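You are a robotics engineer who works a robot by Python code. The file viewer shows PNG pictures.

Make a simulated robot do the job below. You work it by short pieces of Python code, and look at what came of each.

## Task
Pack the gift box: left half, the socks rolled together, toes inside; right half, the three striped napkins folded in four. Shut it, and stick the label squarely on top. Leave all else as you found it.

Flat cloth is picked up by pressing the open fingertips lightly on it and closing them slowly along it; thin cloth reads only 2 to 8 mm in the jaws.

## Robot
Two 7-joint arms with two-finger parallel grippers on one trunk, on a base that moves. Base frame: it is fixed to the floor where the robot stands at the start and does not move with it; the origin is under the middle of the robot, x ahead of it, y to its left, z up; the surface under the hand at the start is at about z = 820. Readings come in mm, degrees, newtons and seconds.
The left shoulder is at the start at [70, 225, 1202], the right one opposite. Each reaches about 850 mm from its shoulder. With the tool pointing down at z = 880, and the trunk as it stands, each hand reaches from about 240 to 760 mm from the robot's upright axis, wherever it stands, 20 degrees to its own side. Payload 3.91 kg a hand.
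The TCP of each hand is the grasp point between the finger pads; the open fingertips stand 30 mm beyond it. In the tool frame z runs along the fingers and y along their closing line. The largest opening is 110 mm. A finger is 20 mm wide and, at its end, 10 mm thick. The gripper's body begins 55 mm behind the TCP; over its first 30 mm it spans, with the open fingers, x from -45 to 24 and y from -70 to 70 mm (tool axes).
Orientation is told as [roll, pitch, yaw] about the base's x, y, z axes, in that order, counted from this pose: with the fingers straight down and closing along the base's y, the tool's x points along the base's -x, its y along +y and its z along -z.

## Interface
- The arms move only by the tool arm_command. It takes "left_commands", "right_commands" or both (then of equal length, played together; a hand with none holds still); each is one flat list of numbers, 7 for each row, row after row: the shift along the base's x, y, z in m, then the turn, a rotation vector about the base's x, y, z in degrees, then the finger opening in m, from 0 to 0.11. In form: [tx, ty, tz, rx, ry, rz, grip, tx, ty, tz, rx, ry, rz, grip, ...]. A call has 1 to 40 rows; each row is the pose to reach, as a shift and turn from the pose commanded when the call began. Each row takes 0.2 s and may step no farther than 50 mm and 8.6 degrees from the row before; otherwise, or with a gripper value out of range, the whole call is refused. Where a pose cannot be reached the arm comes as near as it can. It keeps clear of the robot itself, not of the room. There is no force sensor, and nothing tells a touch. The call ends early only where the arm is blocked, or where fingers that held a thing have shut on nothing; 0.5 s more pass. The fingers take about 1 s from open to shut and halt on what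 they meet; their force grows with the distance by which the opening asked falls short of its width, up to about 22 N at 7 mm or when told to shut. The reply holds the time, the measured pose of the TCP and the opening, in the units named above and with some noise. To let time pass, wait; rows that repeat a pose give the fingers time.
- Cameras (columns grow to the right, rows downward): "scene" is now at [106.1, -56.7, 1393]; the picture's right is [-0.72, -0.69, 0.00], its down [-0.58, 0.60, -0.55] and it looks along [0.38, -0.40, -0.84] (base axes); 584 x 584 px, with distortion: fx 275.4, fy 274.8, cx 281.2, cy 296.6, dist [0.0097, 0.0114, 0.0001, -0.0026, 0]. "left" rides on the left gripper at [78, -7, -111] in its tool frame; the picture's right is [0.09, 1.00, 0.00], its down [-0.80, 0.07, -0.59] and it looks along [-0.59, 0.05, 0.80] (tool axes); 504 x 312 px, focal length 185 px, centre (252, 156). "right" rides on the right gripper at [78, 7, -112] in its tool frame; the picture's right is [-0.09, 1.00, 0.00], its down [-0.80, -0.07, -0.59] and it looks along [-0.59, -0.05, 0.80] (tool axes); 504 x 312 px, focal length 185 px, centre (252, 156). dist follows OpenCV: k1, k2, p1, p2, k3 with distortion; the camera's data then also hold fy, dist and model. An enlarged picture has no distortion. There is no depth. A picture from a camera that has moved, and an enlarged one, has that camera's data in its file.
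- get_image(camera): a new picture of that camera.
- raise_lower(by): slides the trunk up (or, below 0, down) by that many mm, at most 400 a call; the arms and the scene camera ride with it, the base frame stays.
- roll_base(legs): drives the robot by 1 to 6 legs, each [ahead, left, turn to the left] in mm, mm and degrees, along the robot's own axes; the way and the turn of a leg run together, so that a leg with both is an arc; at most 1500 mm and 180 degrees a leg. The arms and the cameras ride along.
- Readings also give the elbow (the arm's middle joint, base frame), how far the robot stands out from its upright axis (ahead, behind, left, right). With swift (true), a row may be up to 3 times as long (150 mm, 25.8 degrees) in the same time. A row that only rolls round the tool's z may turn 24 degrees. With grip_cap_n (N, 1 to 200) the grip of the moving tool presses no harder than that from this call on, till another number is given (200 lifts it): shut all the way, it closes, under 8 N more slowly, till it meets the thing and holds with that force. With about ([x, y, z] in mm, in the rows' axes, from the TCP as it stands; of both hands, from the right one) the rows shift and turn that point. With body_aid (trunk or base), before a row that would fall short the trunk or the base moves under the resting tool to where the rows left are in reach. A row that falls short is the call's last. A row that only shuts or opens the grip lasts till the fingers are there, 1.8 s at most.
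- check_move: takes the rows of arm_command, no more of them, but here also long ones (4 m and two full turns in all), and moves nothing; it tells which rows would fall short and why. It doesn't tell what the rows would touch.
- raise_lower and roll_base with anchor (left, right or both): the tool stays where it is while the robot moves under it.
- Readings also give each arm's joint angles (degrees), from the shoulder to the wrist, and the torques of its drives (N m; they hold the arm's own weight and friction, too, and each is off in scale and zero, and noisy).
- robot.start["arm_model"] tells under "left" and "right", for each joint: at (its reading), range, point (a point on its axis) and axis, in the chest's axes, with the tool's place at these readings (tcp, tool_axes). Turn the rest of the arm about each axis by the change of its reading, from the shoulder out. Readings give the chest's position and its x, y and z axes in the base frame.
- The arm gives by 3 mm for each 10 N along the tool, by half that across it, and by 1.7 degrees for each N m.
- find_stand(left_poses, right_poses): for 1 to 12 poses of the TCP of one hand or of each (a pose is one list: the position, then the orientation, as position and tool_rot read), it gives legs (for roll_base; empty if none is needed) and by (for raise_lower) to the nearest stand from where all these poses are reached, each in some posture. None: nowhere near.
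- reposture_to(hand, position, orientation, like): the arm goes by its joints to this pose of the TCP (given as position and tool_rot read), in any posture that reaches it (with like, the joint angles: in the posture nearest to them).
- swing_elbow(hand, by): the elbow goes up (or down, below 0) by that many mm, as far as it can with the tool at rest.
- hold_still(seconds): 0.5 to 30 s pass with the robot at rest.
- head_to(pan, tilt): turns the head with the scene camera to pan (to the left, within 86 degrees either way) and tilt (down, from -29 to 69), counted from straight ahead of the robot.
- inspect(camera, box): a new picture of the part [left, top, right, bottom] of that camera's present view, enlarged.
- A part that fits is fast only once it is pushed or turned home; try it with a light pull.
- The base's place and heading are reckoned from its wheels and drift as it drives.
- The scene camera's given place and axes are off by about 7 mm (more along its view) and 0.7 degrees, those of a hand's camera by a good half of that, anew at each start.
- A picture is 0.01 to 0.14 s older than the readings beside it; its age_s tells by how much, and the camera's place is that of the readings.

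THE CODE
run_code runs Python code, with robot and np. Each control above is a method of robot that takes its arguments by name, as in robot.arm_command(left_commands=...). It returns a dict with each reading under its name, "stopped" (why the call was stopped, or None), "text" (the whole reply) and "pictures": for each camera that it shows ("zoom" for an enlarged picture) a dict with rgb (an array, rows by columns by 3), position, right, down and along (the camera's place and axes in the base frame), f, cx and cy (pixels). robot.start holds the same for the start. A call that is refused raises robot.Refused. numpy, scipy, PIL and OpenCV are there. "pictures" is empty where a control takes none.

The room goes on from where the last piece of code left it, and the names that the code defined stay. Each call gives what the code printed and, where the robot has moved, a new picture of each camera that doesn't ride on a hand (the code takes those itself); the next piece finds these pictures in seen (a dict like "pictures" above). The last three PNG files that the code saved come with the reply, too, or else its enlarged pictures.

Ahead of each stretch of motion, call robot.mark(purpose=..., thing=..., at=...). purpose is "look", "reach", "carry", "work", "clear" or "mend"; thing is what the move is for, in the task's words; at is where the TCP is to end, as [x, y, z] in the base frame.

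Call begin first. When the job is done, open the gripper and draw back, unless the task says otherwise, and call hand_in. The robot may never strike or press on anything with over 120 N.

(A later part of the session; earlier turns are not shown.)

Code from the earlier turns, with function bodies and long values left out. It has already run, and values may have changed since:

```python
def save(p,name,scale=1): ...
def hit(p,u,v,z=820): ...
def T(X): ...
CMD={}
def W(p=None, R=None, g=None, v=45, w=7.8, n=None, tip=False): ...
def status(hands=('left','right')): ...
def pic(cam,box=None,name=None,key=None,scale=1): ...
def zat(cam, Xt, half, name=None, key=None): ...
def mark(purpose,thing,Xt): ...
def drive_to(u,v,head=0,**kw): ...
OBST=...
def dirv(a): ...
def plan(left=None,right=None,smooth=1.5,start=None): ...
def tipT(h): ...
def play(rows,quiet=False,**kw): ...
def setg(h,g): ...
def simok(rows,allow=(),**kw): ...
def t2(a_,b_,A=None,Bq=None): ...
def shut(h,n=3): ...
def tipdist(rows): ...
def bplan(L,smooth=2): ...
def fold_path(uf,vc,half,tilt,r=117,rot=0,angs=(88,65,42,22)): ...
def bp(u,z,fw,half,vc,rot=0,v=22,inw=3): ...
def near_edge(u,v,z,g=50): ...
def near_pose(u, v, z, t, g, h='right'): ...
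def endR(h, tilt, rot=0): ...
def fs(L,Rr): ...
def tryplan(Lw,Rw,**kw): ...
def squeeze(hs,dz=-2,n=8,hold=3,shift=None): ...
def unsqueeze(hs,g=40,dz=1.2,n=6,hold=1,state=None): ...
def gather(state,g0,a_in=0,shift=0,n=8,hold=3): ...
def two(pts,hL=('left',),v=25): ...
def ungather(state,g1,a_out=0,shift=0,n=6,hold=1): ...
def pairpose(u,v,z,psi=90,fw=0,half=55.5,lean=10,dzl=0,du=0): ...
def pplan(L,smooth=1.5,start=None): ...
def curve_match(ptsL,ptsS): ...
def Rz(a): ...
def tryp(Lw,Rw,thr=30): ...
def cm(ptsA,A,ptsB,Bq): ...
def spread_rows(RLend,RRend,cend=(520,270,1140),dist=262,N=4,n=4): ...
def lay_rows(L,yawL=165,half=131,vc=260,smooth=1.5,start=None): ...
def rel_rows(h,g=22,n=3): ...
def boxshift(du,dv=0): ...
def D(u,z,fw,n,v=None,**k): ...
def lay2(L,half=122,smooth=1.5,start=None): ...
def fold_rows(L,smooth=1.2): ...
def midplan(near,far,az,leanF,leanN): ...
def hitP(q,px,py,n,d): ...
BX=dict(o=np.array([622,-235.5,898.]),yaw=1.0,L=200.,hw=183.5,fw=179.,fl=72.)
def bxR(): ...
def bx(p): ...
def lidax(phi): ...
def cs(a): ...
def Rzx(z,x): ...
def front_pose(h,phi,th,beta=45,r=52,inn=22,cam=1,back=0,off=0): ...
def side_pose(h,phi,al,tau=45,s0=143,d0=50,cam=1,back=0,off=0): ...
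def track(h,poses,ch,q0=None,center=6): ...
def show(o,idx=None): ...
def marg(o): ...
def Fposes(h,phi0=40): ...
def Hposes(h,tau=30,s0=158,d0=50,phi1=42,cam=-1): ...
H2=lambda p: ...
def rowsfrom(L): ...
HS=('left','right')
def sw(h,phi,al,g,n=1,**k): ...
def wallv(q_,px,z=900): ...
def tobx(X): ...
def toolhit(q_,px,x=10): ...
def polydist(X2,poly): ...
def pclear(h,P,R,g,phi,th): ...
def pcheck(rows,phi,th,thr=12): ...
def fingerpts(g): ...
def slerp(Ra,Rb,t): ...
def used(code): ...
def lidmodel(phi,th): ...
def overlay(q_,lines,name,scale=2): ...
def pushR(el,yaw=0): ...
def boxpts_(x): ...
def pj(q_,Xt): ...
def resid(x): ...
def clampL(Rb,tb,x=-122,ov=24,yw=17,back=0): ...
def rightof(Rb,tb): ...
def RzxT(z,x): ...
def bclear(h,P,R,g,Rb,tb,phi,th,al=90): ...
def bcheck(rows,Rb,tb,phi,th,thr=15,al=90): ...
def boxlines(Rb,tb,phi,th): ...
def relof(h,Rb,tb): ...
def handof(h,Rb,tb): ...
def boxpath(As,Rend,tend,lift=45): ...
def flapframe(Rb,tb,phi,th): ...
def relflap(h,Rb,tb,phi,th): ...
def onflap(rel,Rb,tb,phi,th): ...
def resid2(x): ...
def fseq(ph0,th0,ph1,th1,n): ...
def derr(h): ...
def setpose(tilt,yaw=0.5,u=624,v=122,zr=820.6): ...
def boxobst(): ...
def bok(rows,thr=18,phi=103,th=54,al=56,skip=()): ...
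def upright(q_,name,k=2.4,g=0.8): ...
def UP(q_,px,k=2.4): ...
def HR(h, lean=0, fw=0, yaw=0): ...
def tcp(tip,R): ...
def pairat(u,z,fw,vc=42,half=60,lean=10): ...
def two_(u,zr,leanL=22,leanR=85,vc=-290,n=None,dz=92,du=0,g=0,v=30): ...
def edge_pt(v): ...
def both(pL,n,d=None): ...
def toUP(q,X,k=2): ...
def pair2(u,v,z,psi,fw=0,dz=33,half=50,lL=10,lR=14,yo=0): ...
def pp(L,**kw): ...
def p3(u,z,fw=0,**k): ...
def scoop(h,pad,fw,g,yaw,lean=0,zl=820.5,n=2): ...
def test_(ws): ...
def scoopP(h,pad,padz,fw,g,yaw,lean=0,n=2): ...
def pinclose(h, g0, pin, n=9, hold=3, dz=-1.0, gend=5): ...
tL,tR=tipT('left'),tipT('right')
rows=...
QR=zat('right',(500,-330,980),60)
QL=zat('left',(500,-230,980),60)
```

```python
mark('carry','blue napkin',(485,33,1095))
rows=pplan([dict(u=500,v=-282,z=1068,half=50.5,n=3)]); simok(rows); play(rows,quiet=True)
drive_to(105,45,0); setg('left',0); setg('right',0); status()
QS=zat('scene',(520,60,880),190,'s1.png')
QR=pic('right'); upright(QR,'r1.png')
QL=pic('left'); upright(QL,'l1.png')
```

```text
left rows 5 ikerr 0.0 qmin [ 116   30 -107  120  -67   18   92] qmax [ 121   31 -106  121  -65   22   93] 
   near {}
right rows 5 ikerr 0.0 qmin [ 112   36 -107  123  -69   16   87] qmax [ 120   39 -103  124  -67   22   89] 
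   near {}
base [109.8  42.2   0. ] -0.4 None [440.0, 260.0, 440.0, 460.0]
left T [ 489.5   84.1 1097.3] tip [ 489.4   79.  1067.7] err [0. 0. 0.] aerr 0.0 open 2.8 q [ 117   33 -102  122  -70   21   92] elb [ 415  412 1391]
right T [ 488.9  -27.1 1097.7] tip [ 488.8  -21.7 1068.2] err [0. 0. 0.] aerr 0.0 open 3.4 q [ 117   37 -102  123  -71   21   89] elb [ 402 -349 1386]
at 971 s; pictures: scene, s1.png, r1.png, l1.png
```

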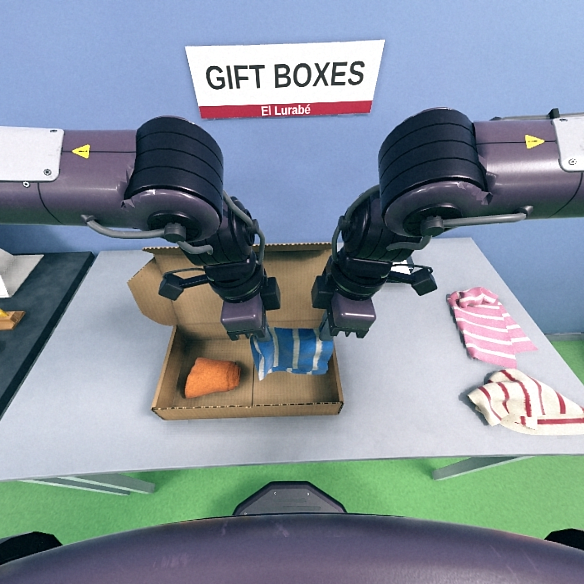

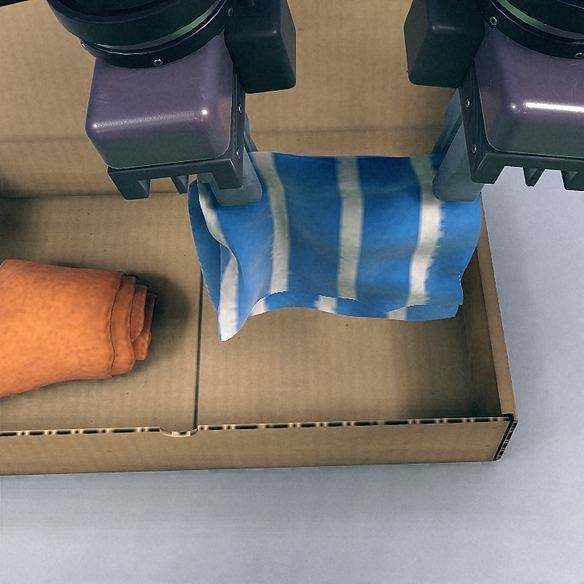

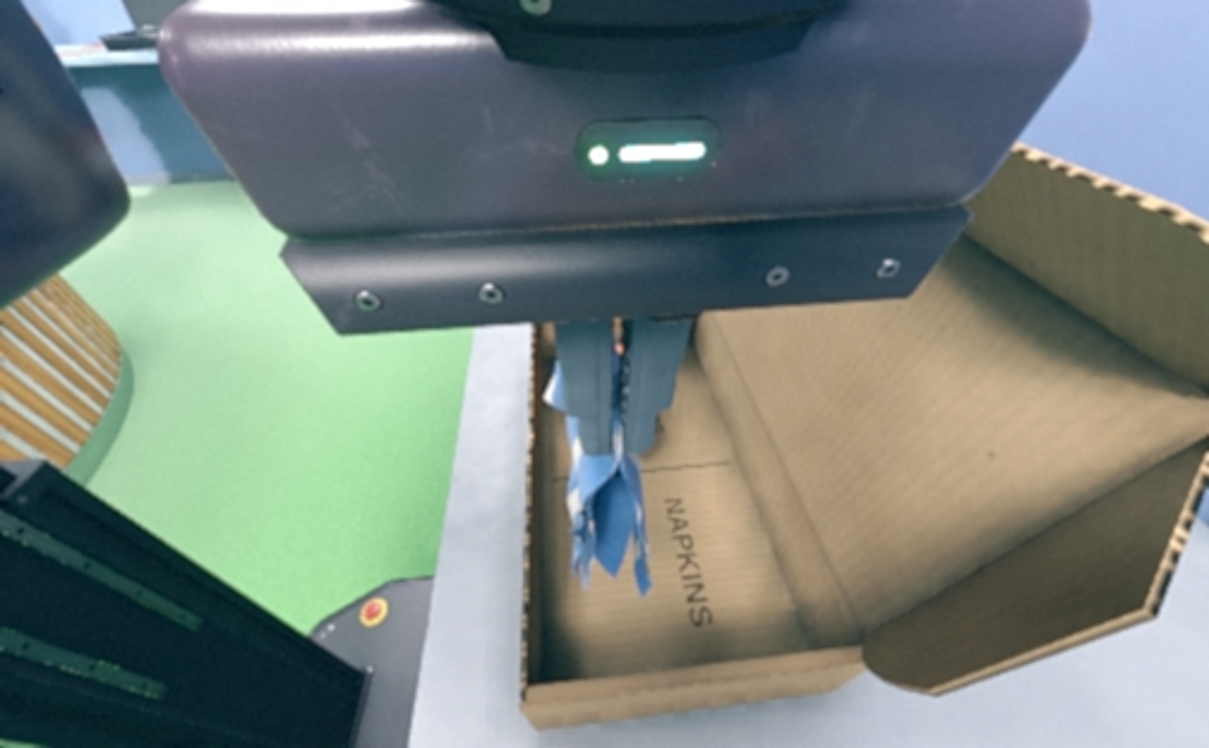

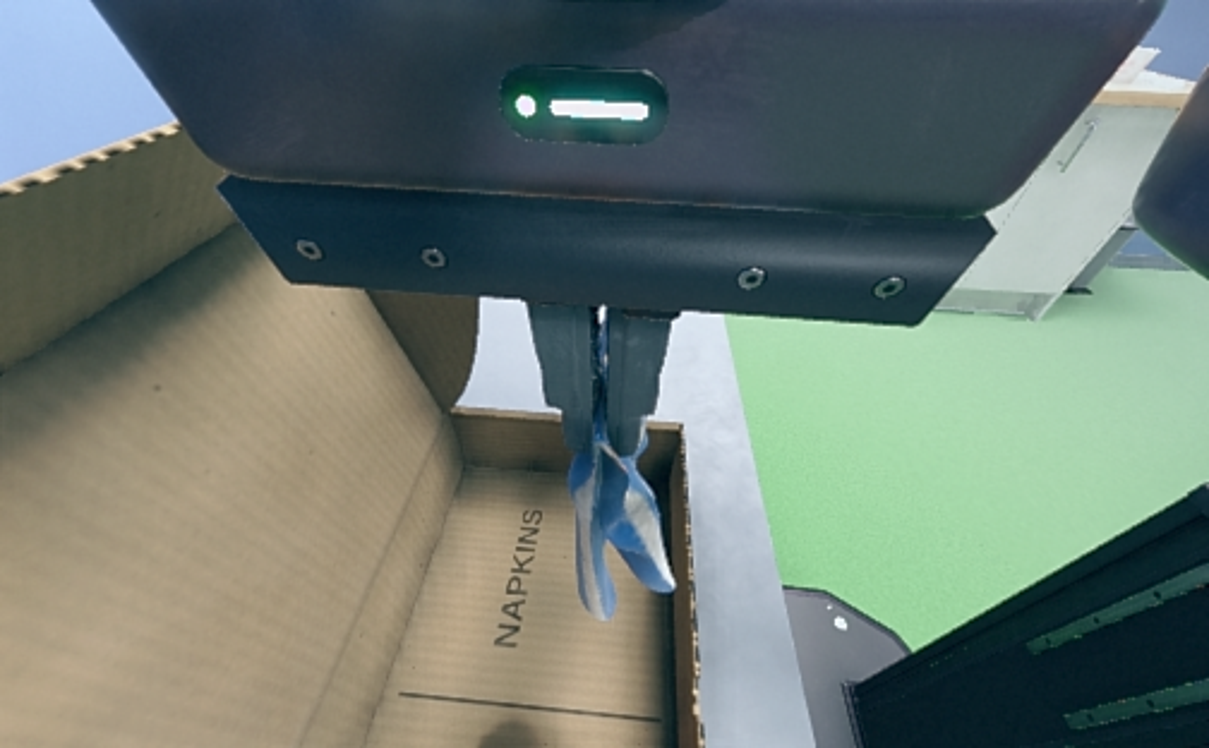

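```python
print('rim FR inner',T(hit(QS,501,416,899.5)).round(1),'rim FR outer',T(hit(QS,516,414,899.5)).round(1),'rim front L',T(hit(QS,0,432,899.5)).round(1))
print('divider',T(hit(QS,197,420,823)).round(1),T(hit(QS,202,280,823)).round(1))
print('R cam: rim FR',T(hit(QR,*UP(QR,(527,690)),899.5)).round(1),'rim BR inner',T(hit(QR,*UP(QR,(862,647)),899.5)).round(1),'floor BR',T(hit(QR,*UP(QR,(805,650)),823)).round(1))
print('L cam: divider',T(hit(QL,*UP(QL,(400,694)),823)).round(1),T(hit(QL,*UP(QL,(660,719)),823)).round(1),'floor BR',T(hit(QL,*UP(QL,(463,466)),823)).round(1),'rim FR',T(hit(QL,*UP(QL,(682,430)),899.5)).round(1))
print('near-left tip',t2(UP(QL,(676,590)),(222,341),QL,QS),'near R2',t2(UP(QR,(586,588)),(457,317),QR,QS))
print('near-left tip',t2(UP(QL,(676,590)),UP(QR,(545,398)),QL,QR))
overlay(QS,boxlines(bxR(),BX['o'],103,54),'s2.png')
```

```text
rim FR inner [432.2 -59.6 899.5] rim FR outer [433.1 -68.3 899.5] rim front L [428.3 228.2 899.5]
divider [458.5 124.2 823. ] [557.4 126.  823. ]
R cam: rim FR [435.2 -60.3 899.5] rim BR inner [629.9 -58.1 899.5] floor BR [627.  -39.4 823. ]
L cam: divider [619.2 124.9 823. ] [443.5 122.8 823. ] floor BR [633.9 -57.5 823. ] rim FR [432.3 -61.3 899.5]
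near-left tip (array([451.4,  95.8, 969. ]), [0.6, 0.6]) near R2 (array([470.8, -31.3, 953.4]), [2.4, 2.4])
near-left tip (array([452.1,  95.6, 969.7]), [0.3, 0.3])
at 971 s; pictures: s2.png
```

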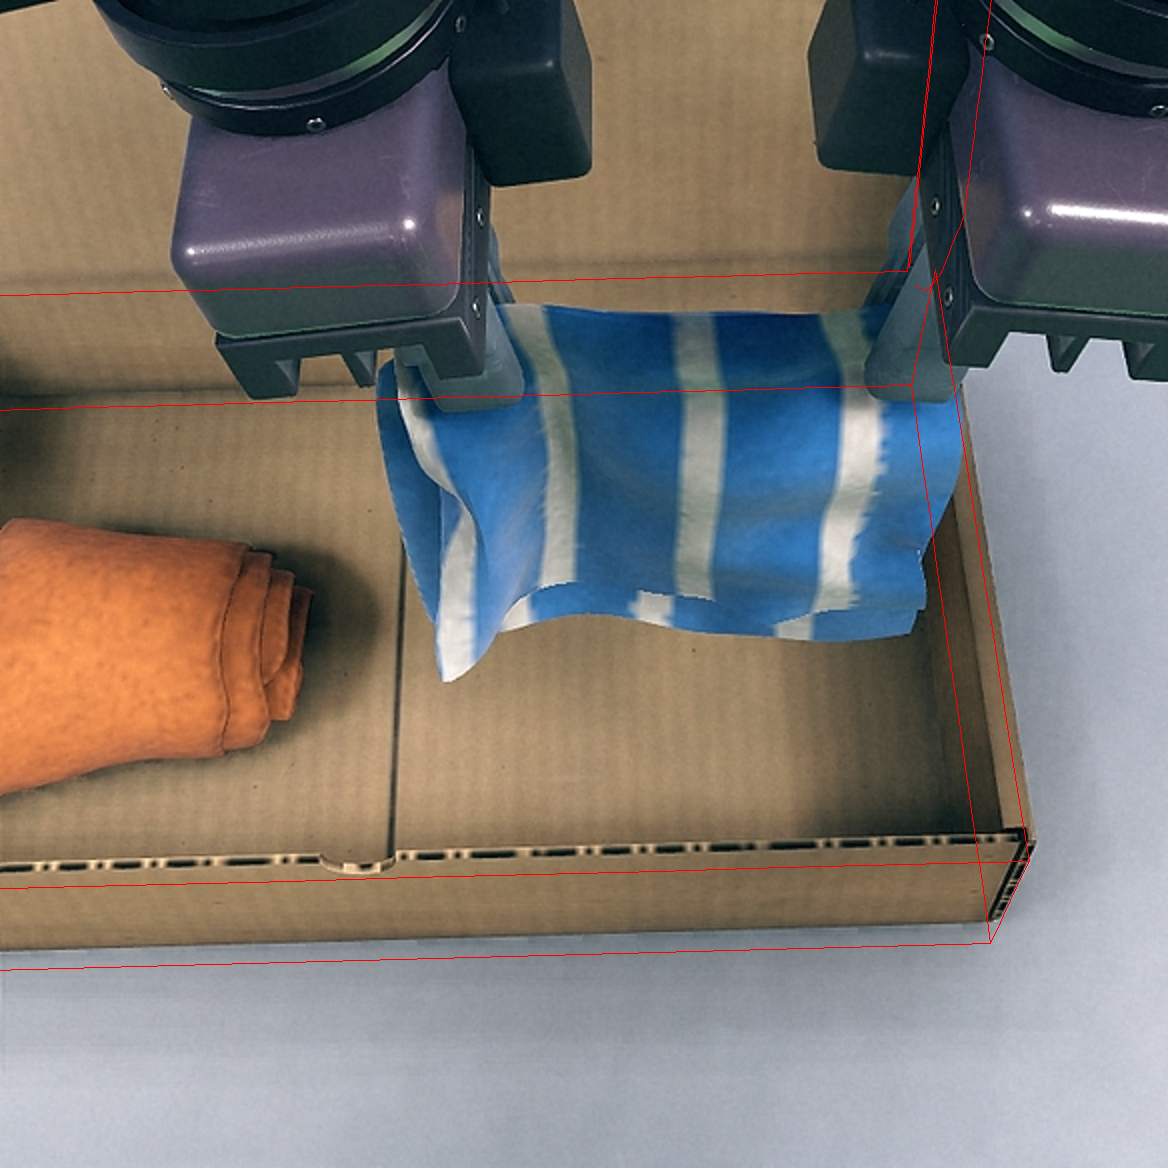

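```python
print(BX)
BX['o']=np.array([631.,126.,901.]); BX['yaw']=0.8
try: OBST.update(boxobst())
except Exception as ex: print(ex)
def p4(u,z,fw,vc=33,half=50.5,lL=14,lR=6,g=0):
    return W((u,vc+half,z),HR('left',lL,fw),g,tip=True),W((u,vc-half,z),HR('right',lR,fw),g,tip=True)
L=[(4,p4(476,990,0)),(3,p4(475,953,2)),(2,p4(496,938,6)),(3,p4(535,903,12)),(3,p4(562,865,16)),(3,p4(574,838,18))]
rows=pp(L,smooth=1.0); simok(rows,allow=('wallR','wallB','lid','wallF'))
for h in HS:
    print(h,[min((round(v),k) for k,v in bclear(h,P,R,g,bxR(),BX['o'],103,54,56).items() if k[1] not in('table','floor')) for P,R,g in rows[h][::2]])
```

```text
{'o': array([623.94, 128.95, 901.  ]), 'yaw': 0.5, 'L': 198.8, 'hw': 182.7, 'fw': 178.0, 'fl': 72.0}
'NoneType' object is not iterable
left rows 19 ikerr 0.0 qmin [  75   33 -110  105  -67  -27   57] qmax [ 117   36 -104  125  -48   20   92] 
   near {('finger', 'table'): (15, 18)}
right rows 19 ikerr 0.0 qmin [  80   28 -115  103  -69  -28   67] qmax [ 118   36 -105  123  -56   20   92] 
   near {('finger', 'table'): (16, 18), ('finger', 'wallR'): (22, 17), ('body', 'wallR'): (8, 18)}
left [(69, ('body', 'front')), (77, ('body', 'front')), (88, ('body', 'front')), (65, ('finger', 'wF')), (60, ('finger', 'wF')), (73, ('finger', 'wF')), (57, ('body', 'lid')), (38, ('body', 'lid')), (26, ('body', 'lid')), (19, ('body', 'lid'))]
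right [(71, ('body', 'front')), (78, ('body', 'front')), (79, ('body', 'sideR')), (65, ('finger', 'wF')), (52, ('finger', 'wR')), (37, ('finger', 'wR')), (31, ('finger', 'wR')), (28, ('finger', 'wR')), (14, ('body', 'wR')), (10, ('body', 'wR'))]
at 971 s; pictures: scene
```

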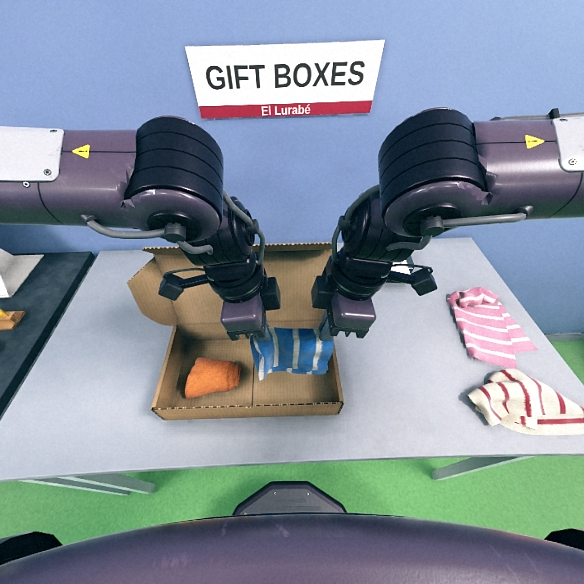

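```python
def p4(u,z,fw,vc=34,half=50.5,lL=17,lR=3,g=0):
    return W((u,vc+half,z),HR('left',lL,fw),g,tip=True),W((u,vc-half,z),HR('right',lR,fw),g,tip=True)
L=[(4,p4(476,990,0)),(3,p4(475,953,2)),(2,p4(496,938,6)),(3,p4(535,903,12)),(3,p4(562,865,16)),(3,p4(574,838,18))]
rows=pp(L,smooth=1.0); simok(rows); bok(rows,thr=11,skip=(('finger','floor'),))
mark('carry','blue napkin',(565,34,866))
play(rows)
QS=zat('scene',(520,40,840),130,'s1.png')
QR=pic('right'); upright(QR,'r1.png')
QL=pic('left'); upright(QL,'l1.png')
```

```text
left rows 19 ikerr 0.0 qmin [  73   33 -109  105  -67  -26   52] qmax [ 117   40 -102  126  -45   19   92] 
   near {('finger', 'table'): (14, 18)}
right rows 19 ikerr 0.0 qmin [  83   24 -117  102  -69  -28   72] qmax [ 118   36 -105  123  -58   20   94] 
   near {('finger', 'table'): (16, 18), ('body', 'wallR'): (13, 17)}
t 974.8 rows 19
left T [564.4  95.5 866.1] tip [573.2  86.6 838.8] err [-0.7  2.2  0.8] aerr 0.3 open 2.8 q [  88   34 -122  107  -35  -21   62] elb [ 437  419 1256]
right T [563.4 -14.  867.1] tip [572.6 -12.4 838.6] err [-1.3  4.   0.6] aerr 0.3 open 3.4 q [  93   20 -124  104  -51  -22   79] elb [ 464 -269 1279]
at 975 s; pictures: scene, s1.png, r1.png, l1.png
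```

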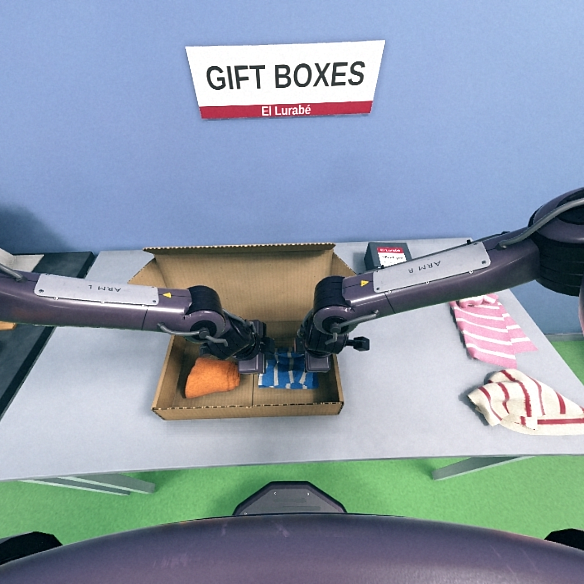

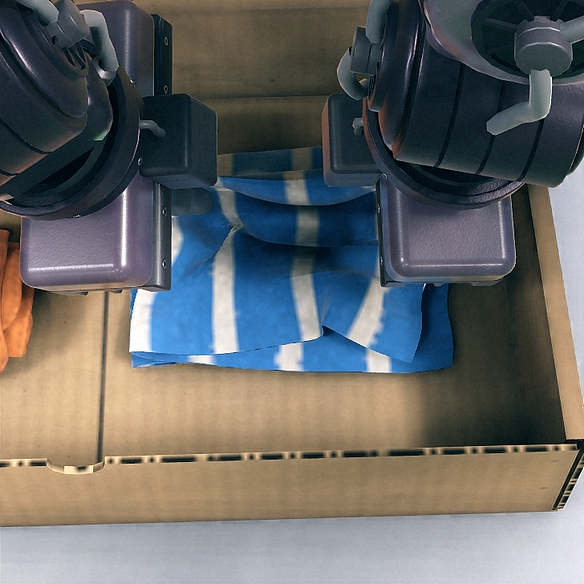

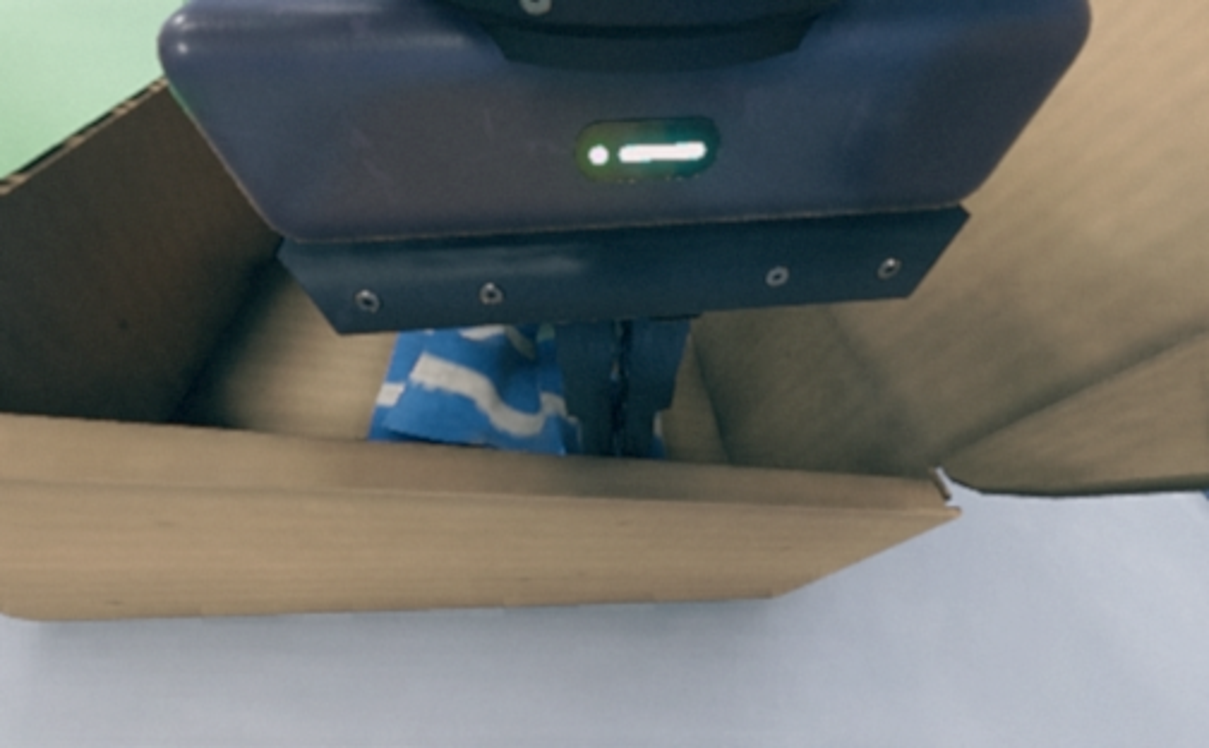

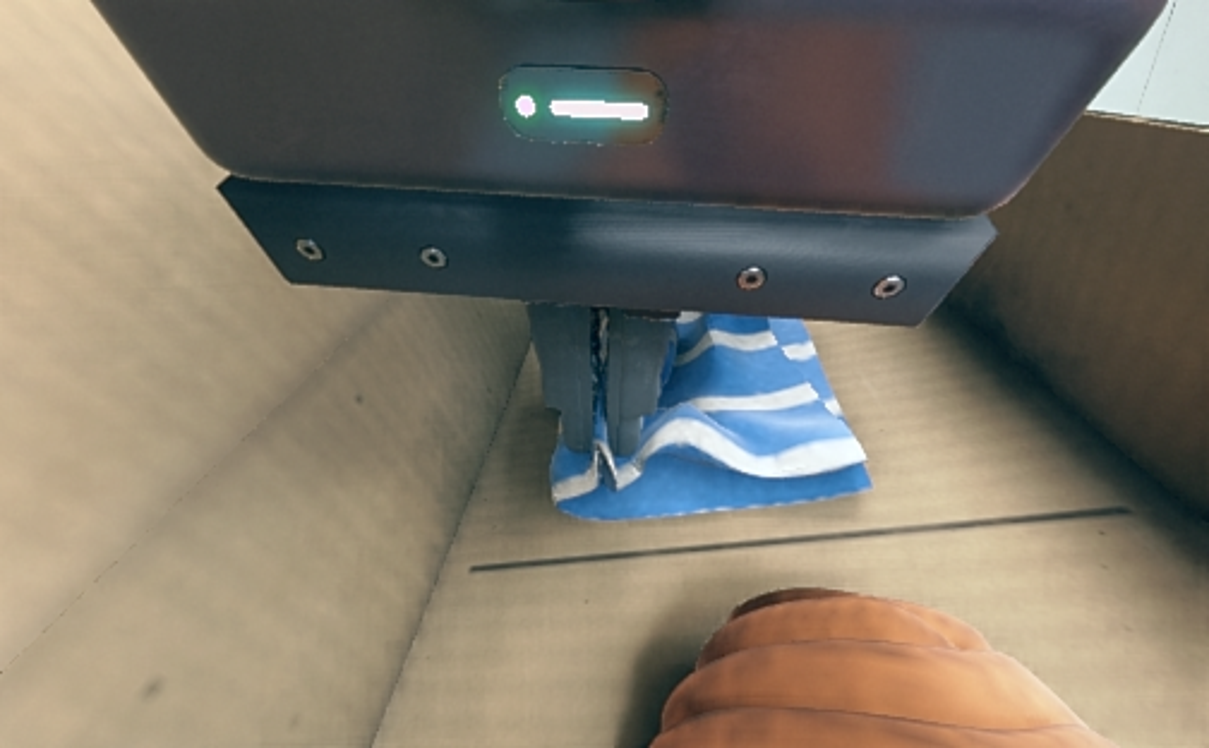

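```python
print(T(hit(QS,300,372,824)).round(),T(hit(QS,132,367,824)).round(),T(hit(QS,452,368,824)).round())
def p4(u,z,fw,vc=30,half=50.5,lL=17,lR=3,g=0):
    return W((u,vc+half,z),HR('left',lL,fw),g,tip=True),W((u,vc-half,z),HR('right',lR,fw),g,tip=True)
L=[(3,p4(545,890,12)),(3,p4(500,955,4)),(3,p4(458,962,0)),(2,p4(455,940,2)),(2,p4(478,924,6)),(3,p4(522,892,12)),(3,p4(556,860,16)),(3,p4(570,838,18))]
rows=pp(L,smooth=0.9); simok(rows); bok(rows,thr=8,skip=(('finger','floor'),))
mark('carry','blue napkin',(561,32,866))
play(rows)
QS=zat('scene',(520,40,840),130,'s1.png')
QL=pic('left'); upright(QL,'l1.png')
QR=pic('right'); upright(QR,'r1.png')
```

```text
[490.  38. 824.] [494. 112. 824.] [491. -30. 824.]
left rows 23 ikerr 0.0 qmin [  71   34 -117  105  -64  -27   53] qmax [  94   40 -101  127  -40   -2   85] 
   near {('finger', 'table'): (14, 22)}
right rows 23 ikerr 0.0 qmin [  82   23 -120  103  -70  -29   71] qmax [ 106   28 -109  124  -54    4   95] 
   near {('finger', 'table'): (16, 22), ('finger', 'wallR'): (23, 22), ('body', 'wallR'): (9, 21)}
t 980.0 rows 23
left T [560.7  91.7 866.1] tip [569.4  82.8 838.8] err [-0.4  2.4  0.8] aerr 0.4 open 2.8 q [  88   33 -121  108  -36  -21   62] elb [ 438  417 1254]
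right T [560.5 -18.5 867.2] tip [569.6 -17.  838.7] err [-0.2  3.5  0.7] aerr 0.3 open 3.4 q [  93   20 -124  105  -51  -22   80] elb [ 463 -273 1281]
at 980 s; pictures: scene, s1.png, l1.png, r1.png
```

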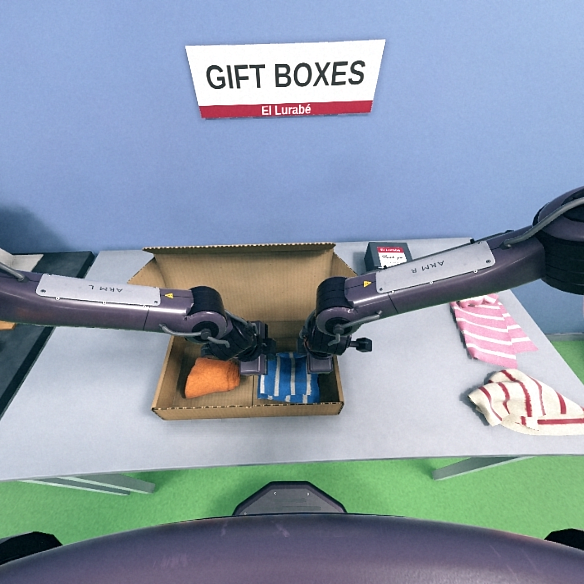

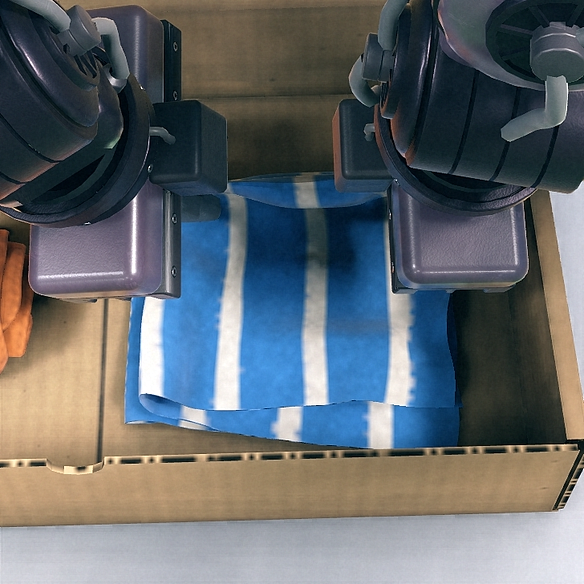

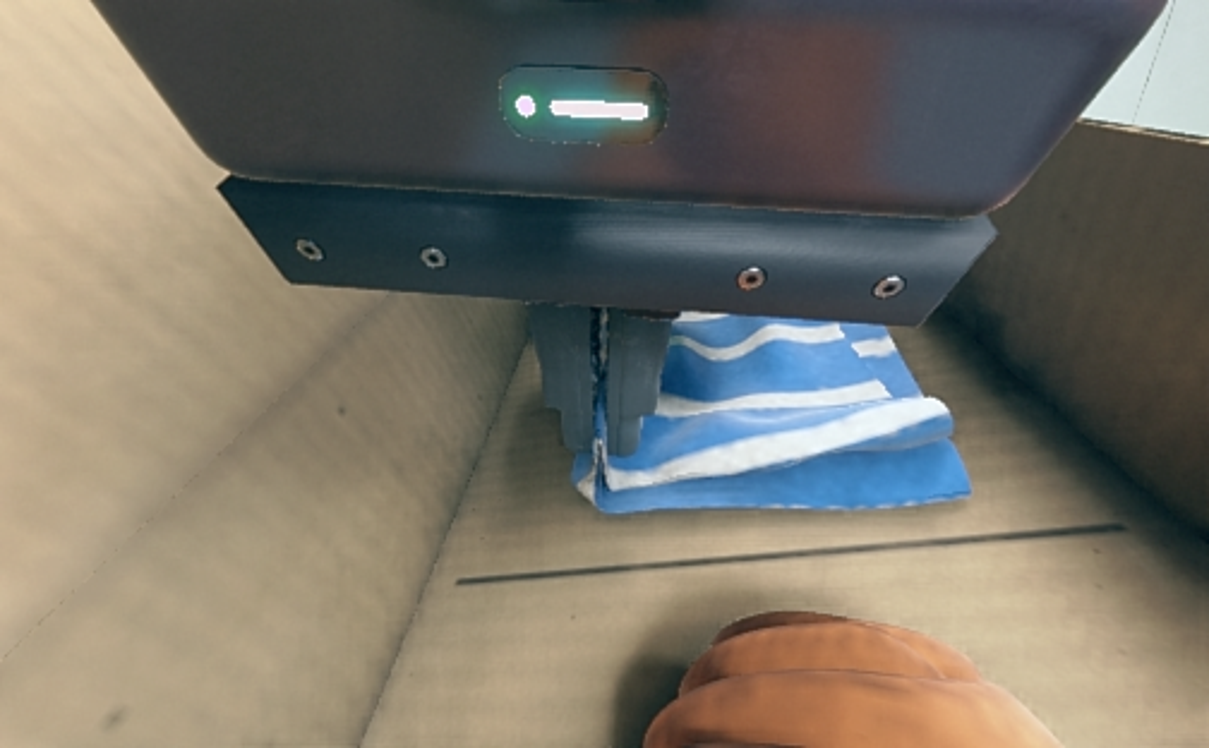

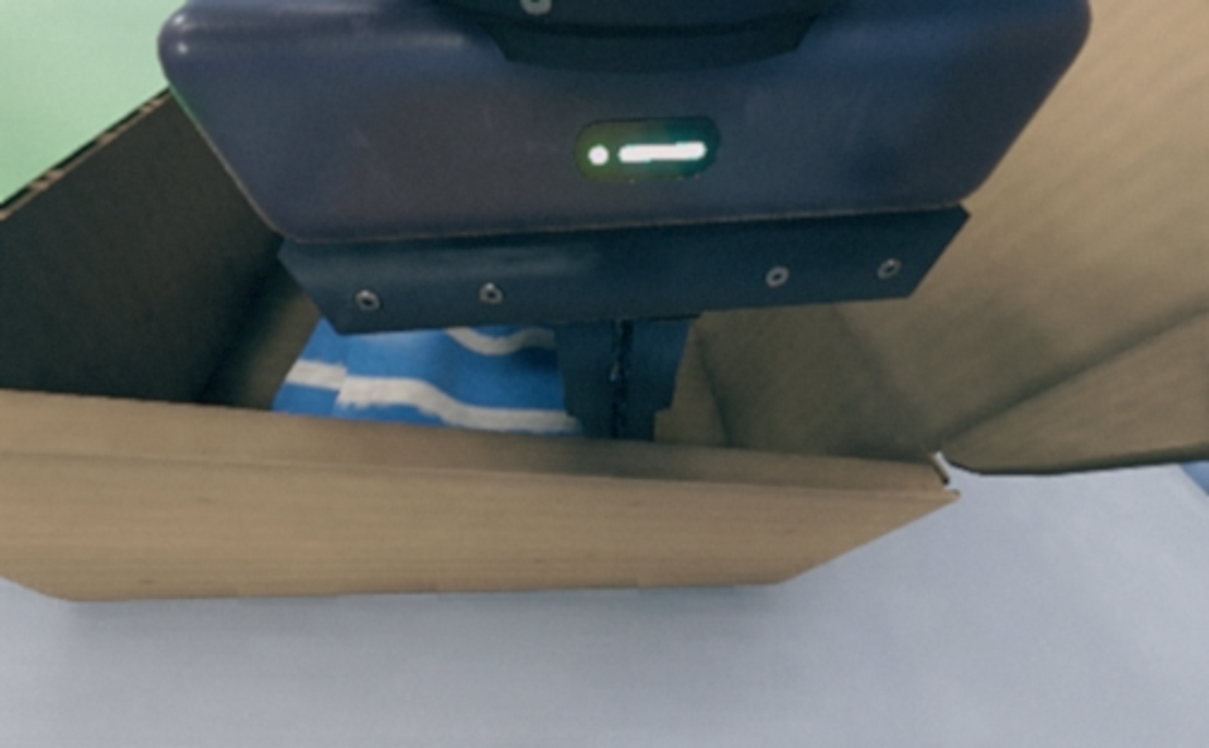

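```python
mark('clear','blue napkin',(480,30,1030))
r1=pp([(3,p4(572,843,18,g=34)),(1,p4(572,846,18,g=34)),(3,p4(563,885,16,g=34)),(3,p4(530,945,10,half=58,g=34)),(3,p4(480,1000,0,half=90,lL=12,lR=8,g=34))],smooth=0.8)
simok(r1); bok(r1,thr=8,skip=(('finger','floor'),)); play(r1)
QS=zat('scene',(530,40,830),120,'s1.png')
QL=pic('left'); upright(QL,'l1.png')
```

```text
left rows 14 ikerr 0.0 qmin [  78   34 -117  106  -71  -24   58] qmax [102  43 -96 125 -38   7  84] 
   near {('finger', 'table'): (14, 2)}
right rows 14 ikerr 0.0 qmin [  85   23 -121  104  -71  -27   73] qmax [ 110   43 -107  126  -53   10   84] 
   near {('finger', 'table'): (16, 0), ('finger', 'wallR'): (23, 3), ('body', 'wallR'): (9, 0)}
t 984.0 rows 14
left T [ 478.9  127.2 1029.7] tip [ 478.8  120.9 1000.4] err [-1.1  1.   0.4] aerr 0.1 open 34.4 q [ 110   42 -109  127  -65    9   85] elb [ 402  454 1349]
right T [ 478.8  -63.2 1030. ] tip [ 478.9  -59.1 1000.3] err [-1.2  1.   0.3] aerr 0.3 open 33.8 q [ 112   41 -111  127  -67   10   85] elb [ 397 -368 1361]
at 984 s; pictures: scene, s1.png, l1.png
```

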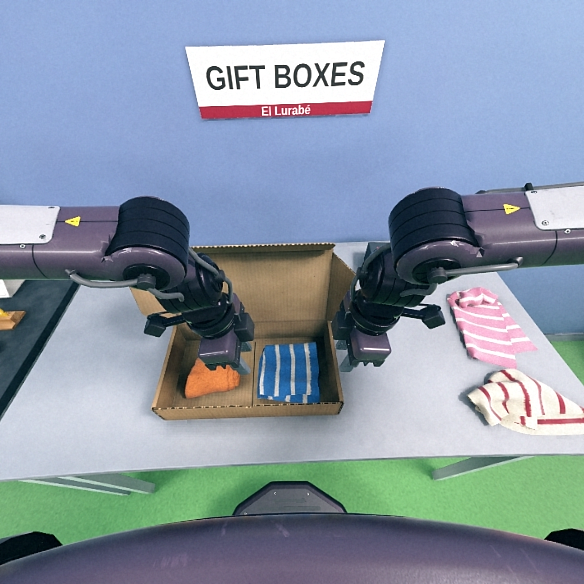

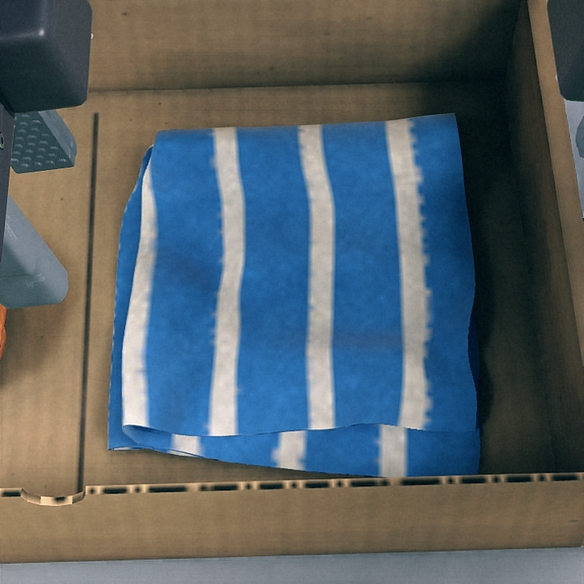

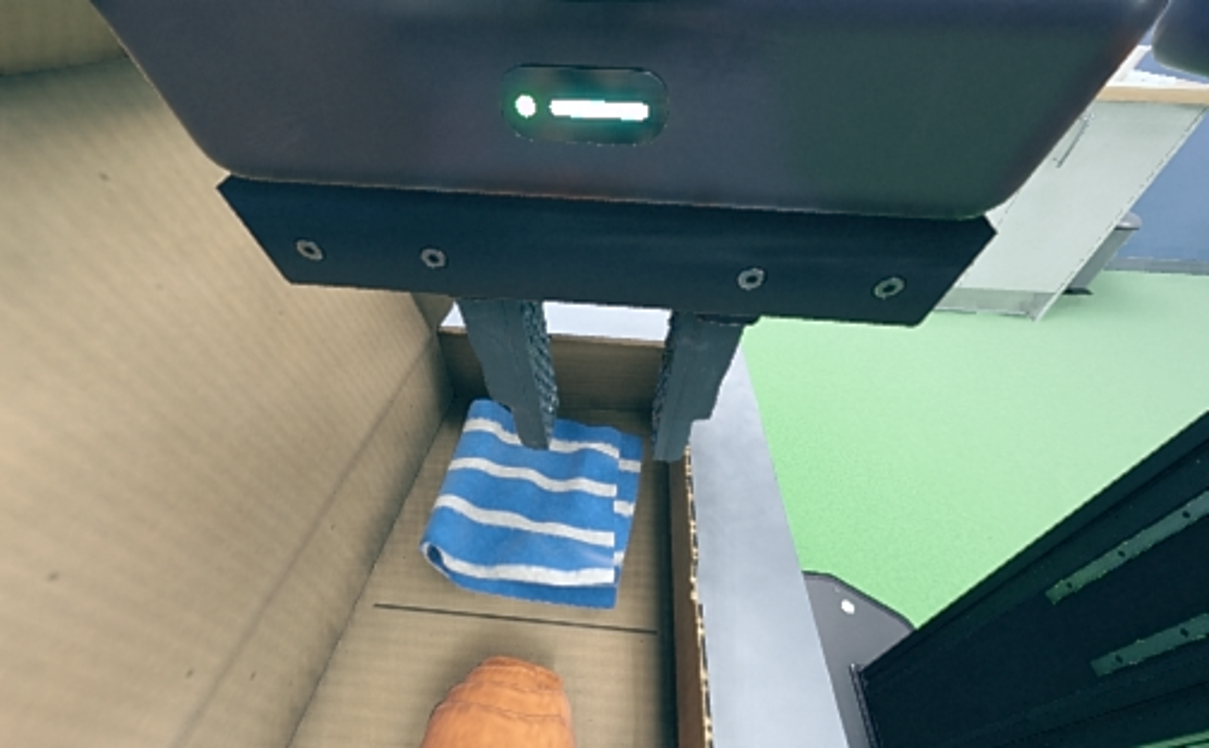

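```python
mark('reach','cream napkin',(440,-440,1030))
drive_to(70,-440,0); status()
QS=zat('scene',(430,-490,830),150); save(QS,'s1.png',2)
QL=pic('left'); upright(QL,'l1.png')
QR=pic('right'); upright(QR,'r1.png')
```

```text
base [  74.5 -443.2    0. ] 0.2 None [430.0, 260.0, 490.0, 480.0]
left T [ 443.9 -352.8 1029.4] tip [ 443.9 -359.1 1000.1] err [0. 0. 0.] aerr 0.0 open 34.4 q [ 110   42 -109  127  -65    9   85] elb [ 364  -28 1349]
right T [ 444.9 -542.4 1029.7] tip [ 444.9 -538.4 1000. ] err [0. 0. 0.] aerr 0.0 open 33.8 q [ 112   41 -111  127  -67   10   85] elb [ 365 -850 1360]
at 987 s; pictures: scene, s1.png, l1.png, r1.png
```

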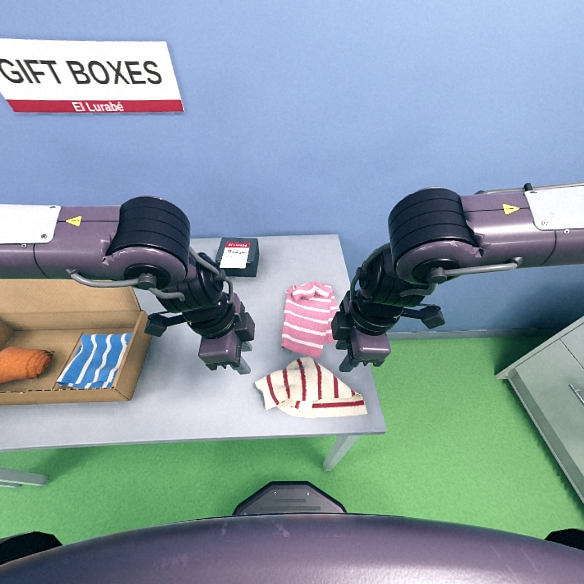

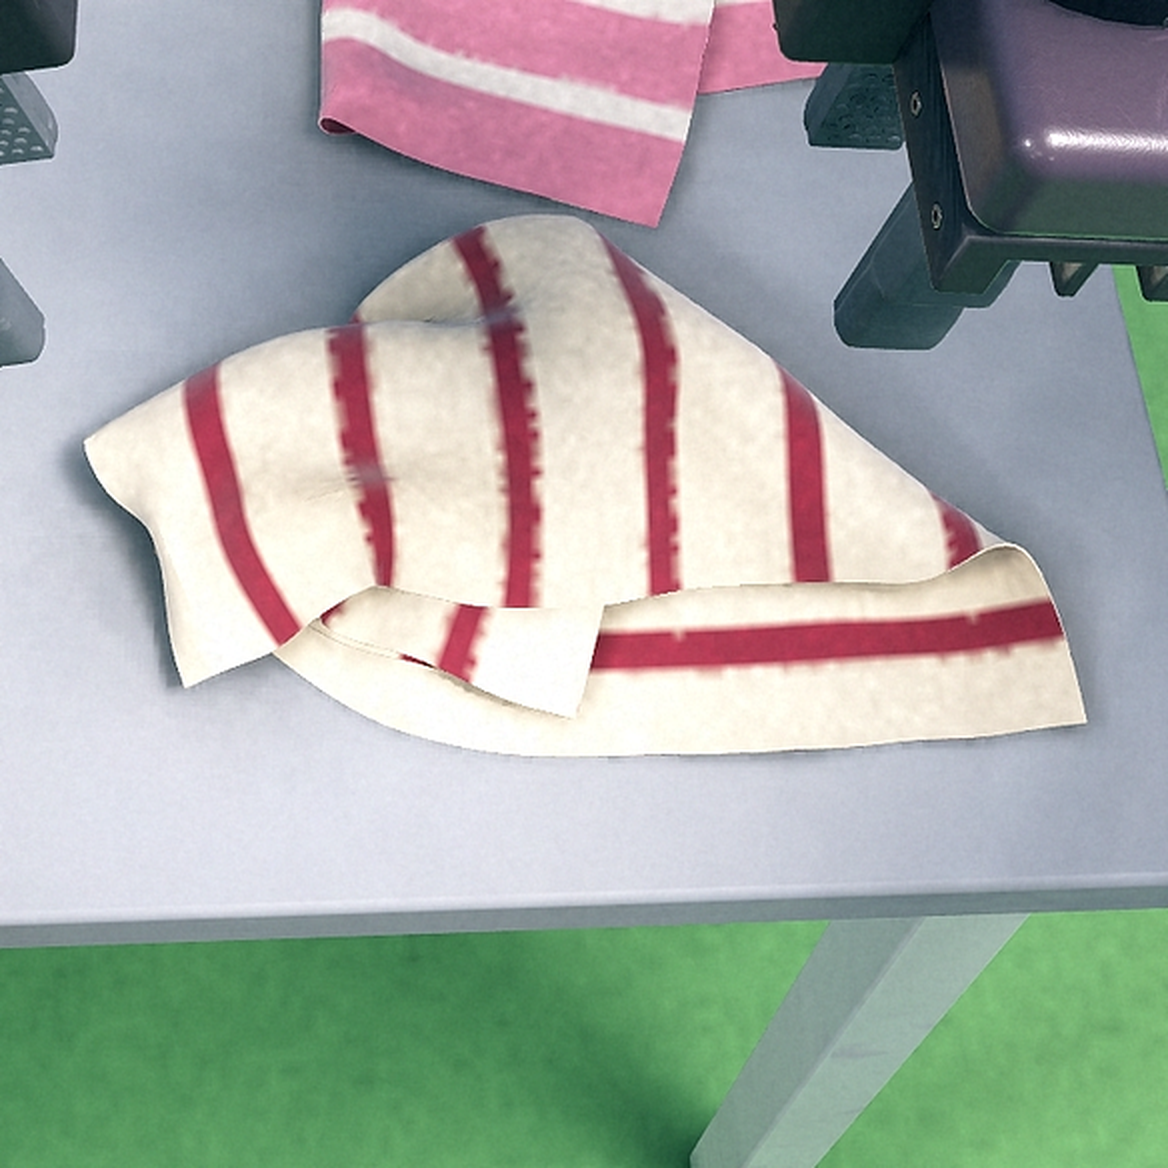

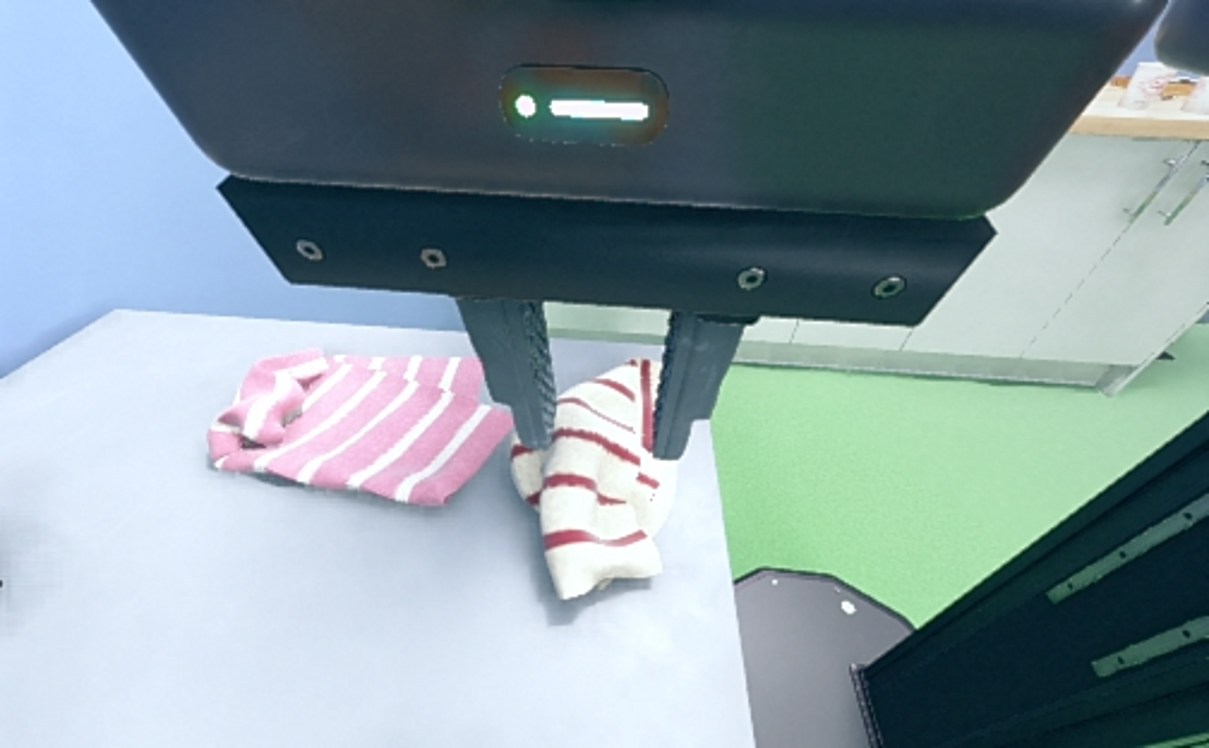

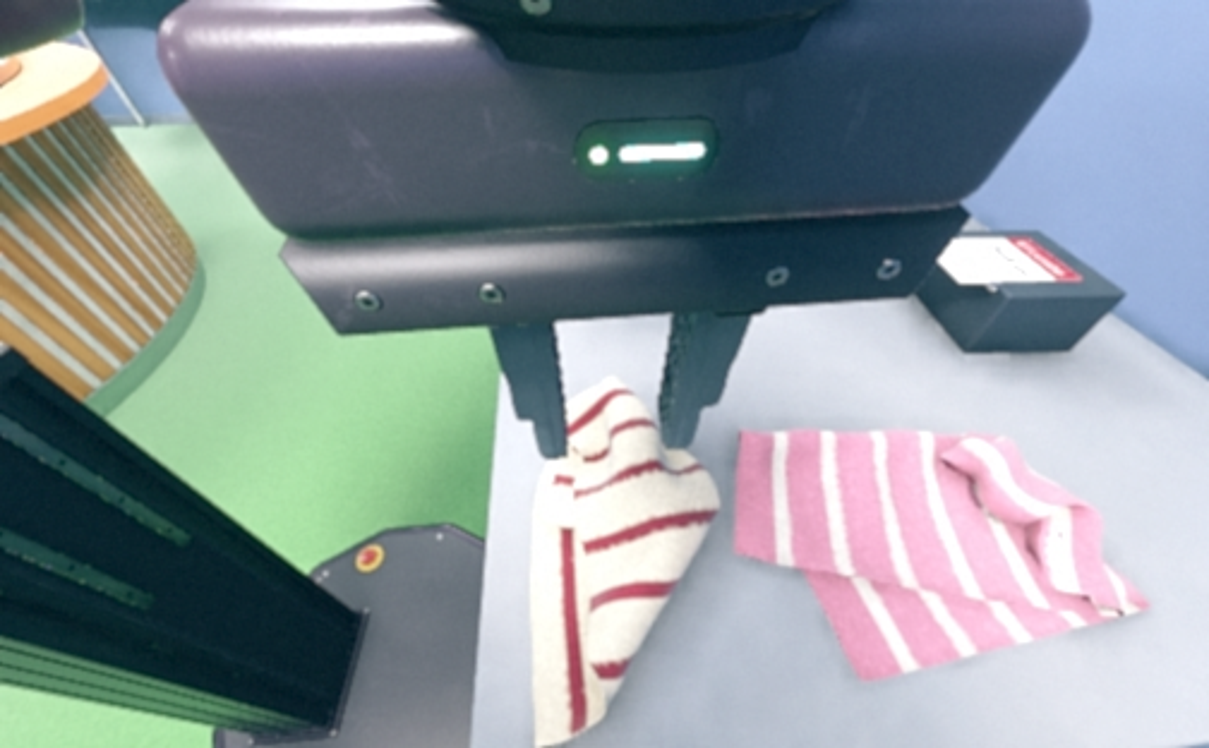

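```python
cA,eA=t2(UP(QL,(662,573)),H2((185,687)),QL,QS); print('L1',cA,eA)
a2=T(hit(QS,*H2((275,655)),cA[2])); a3=T(hit(QS,*H2((160,560)),cA[2]+2)); print(a2.round(),a3.round())
cB=T(hit(QS,*H2((1086,722)),821)); b2=T(hit(QS,*H2((1062,625)),822)); b3=T(hit(QS,*H2((900,743)),821)); print('L4',cB.round(),b2.round(),b3.round(),T(hit(QR,*UP(QR,(537,746)),821)).round())
eL=a2-cA; eL[2]=0; eL/=np.linalg.norm(eL); eR=b2-cB; eR[2]=0; eR/=np.linalg.norm(eR)
yL=np.degrees(np.arctan2(eL[1],eL[0]))+90; yR=np.degrees(np.arctan2(eR[1],eR[0]))-90; print(yL,yR)
pL=cA+14*eL+17*dirv(yL); pR=cB+14*eR-17*dirv(yR); print(pL,pR)
RLc=HR('left',3,0,yL); RRc=HR('right',3,0,yR)
mark('reach','cream napkin',(400,-505,885))
rows=plan([W([pL[0],pL[1],900],RLc,22,tip=True,n=7),W([pL[0],pL[1],858],RLc,22,tip=True,n=4)],[W([pR[0]+8,pR[1],900],RRc,22,tip=True,n=7),W([pR[0],pR[1],850],RRc,22,tip=True,n=4)])
simok(rows); bok(rows)
```

```text
L1 [ 405.2 -388.6  832.6] [0.4, 0.4]
[ 413. -411.  833.] [ 436. -381.  835.]
L4 [ 398. -614.  821.] [ 421. -612.  822.] [ 393. -567.  821.] [ 398. -611.  821.]
18.216289274855228 -86.16746391861825
[ 425.72 -396.58  832.6 ] [ 410.73 -596.1   821.  ]
left rows 17 ikerr 0.0 qmin [  89   21 -115  112  -66  -11   86] qmax [ 109   41 -109  126  -64    9  110] 
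   near {}
right rows 17 ikerr 0.0 qmin [  80   42 -114  123  -71  -22   87] qmax [ 112   47 -109  129  -67    9  164] 
   near {}
at 987 s; pictures: scene
```

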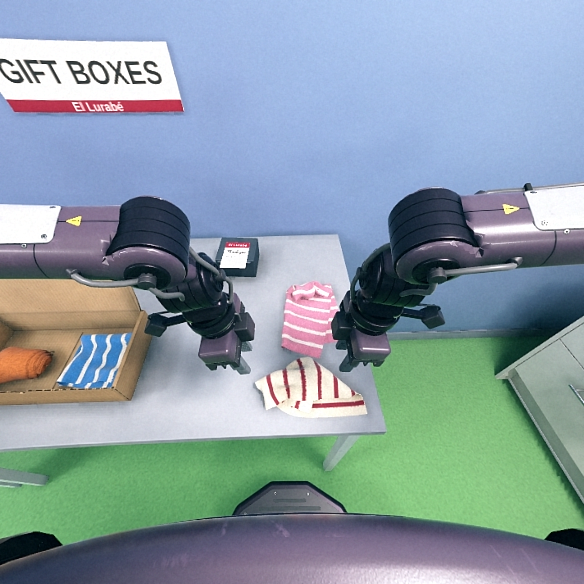

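```python
play(rows)
QL=zat('left',(420,-390,830),40); upright(QL,'l1.png',k=2.2)
QR=zat('right',(410,-600,822),40); upright(QR,'r1.png',k=2.2)
```

```text
t 991.7 rows 17
left T [ 425.7 -395.6  887.8] tip [ 426.2 -397.   857.8] err [ 0.5 -0.5 -0.2] aerr 0.3 open 22.3 q [  91   21 -117  113  -62  -10  107] elb [ 427 -125 1276]
right T [ 409.  -598.7  879.7] tip [ 410.5 -598.6  849.7] err [-0.1 -2.5 -0.3] aerr 0.2 open 21.7 q [  90   43 -121  124  -63  -19  163] elb [ 375 -857 1270]
at 992 s; pictures: scene, l1.png, r1.png
```

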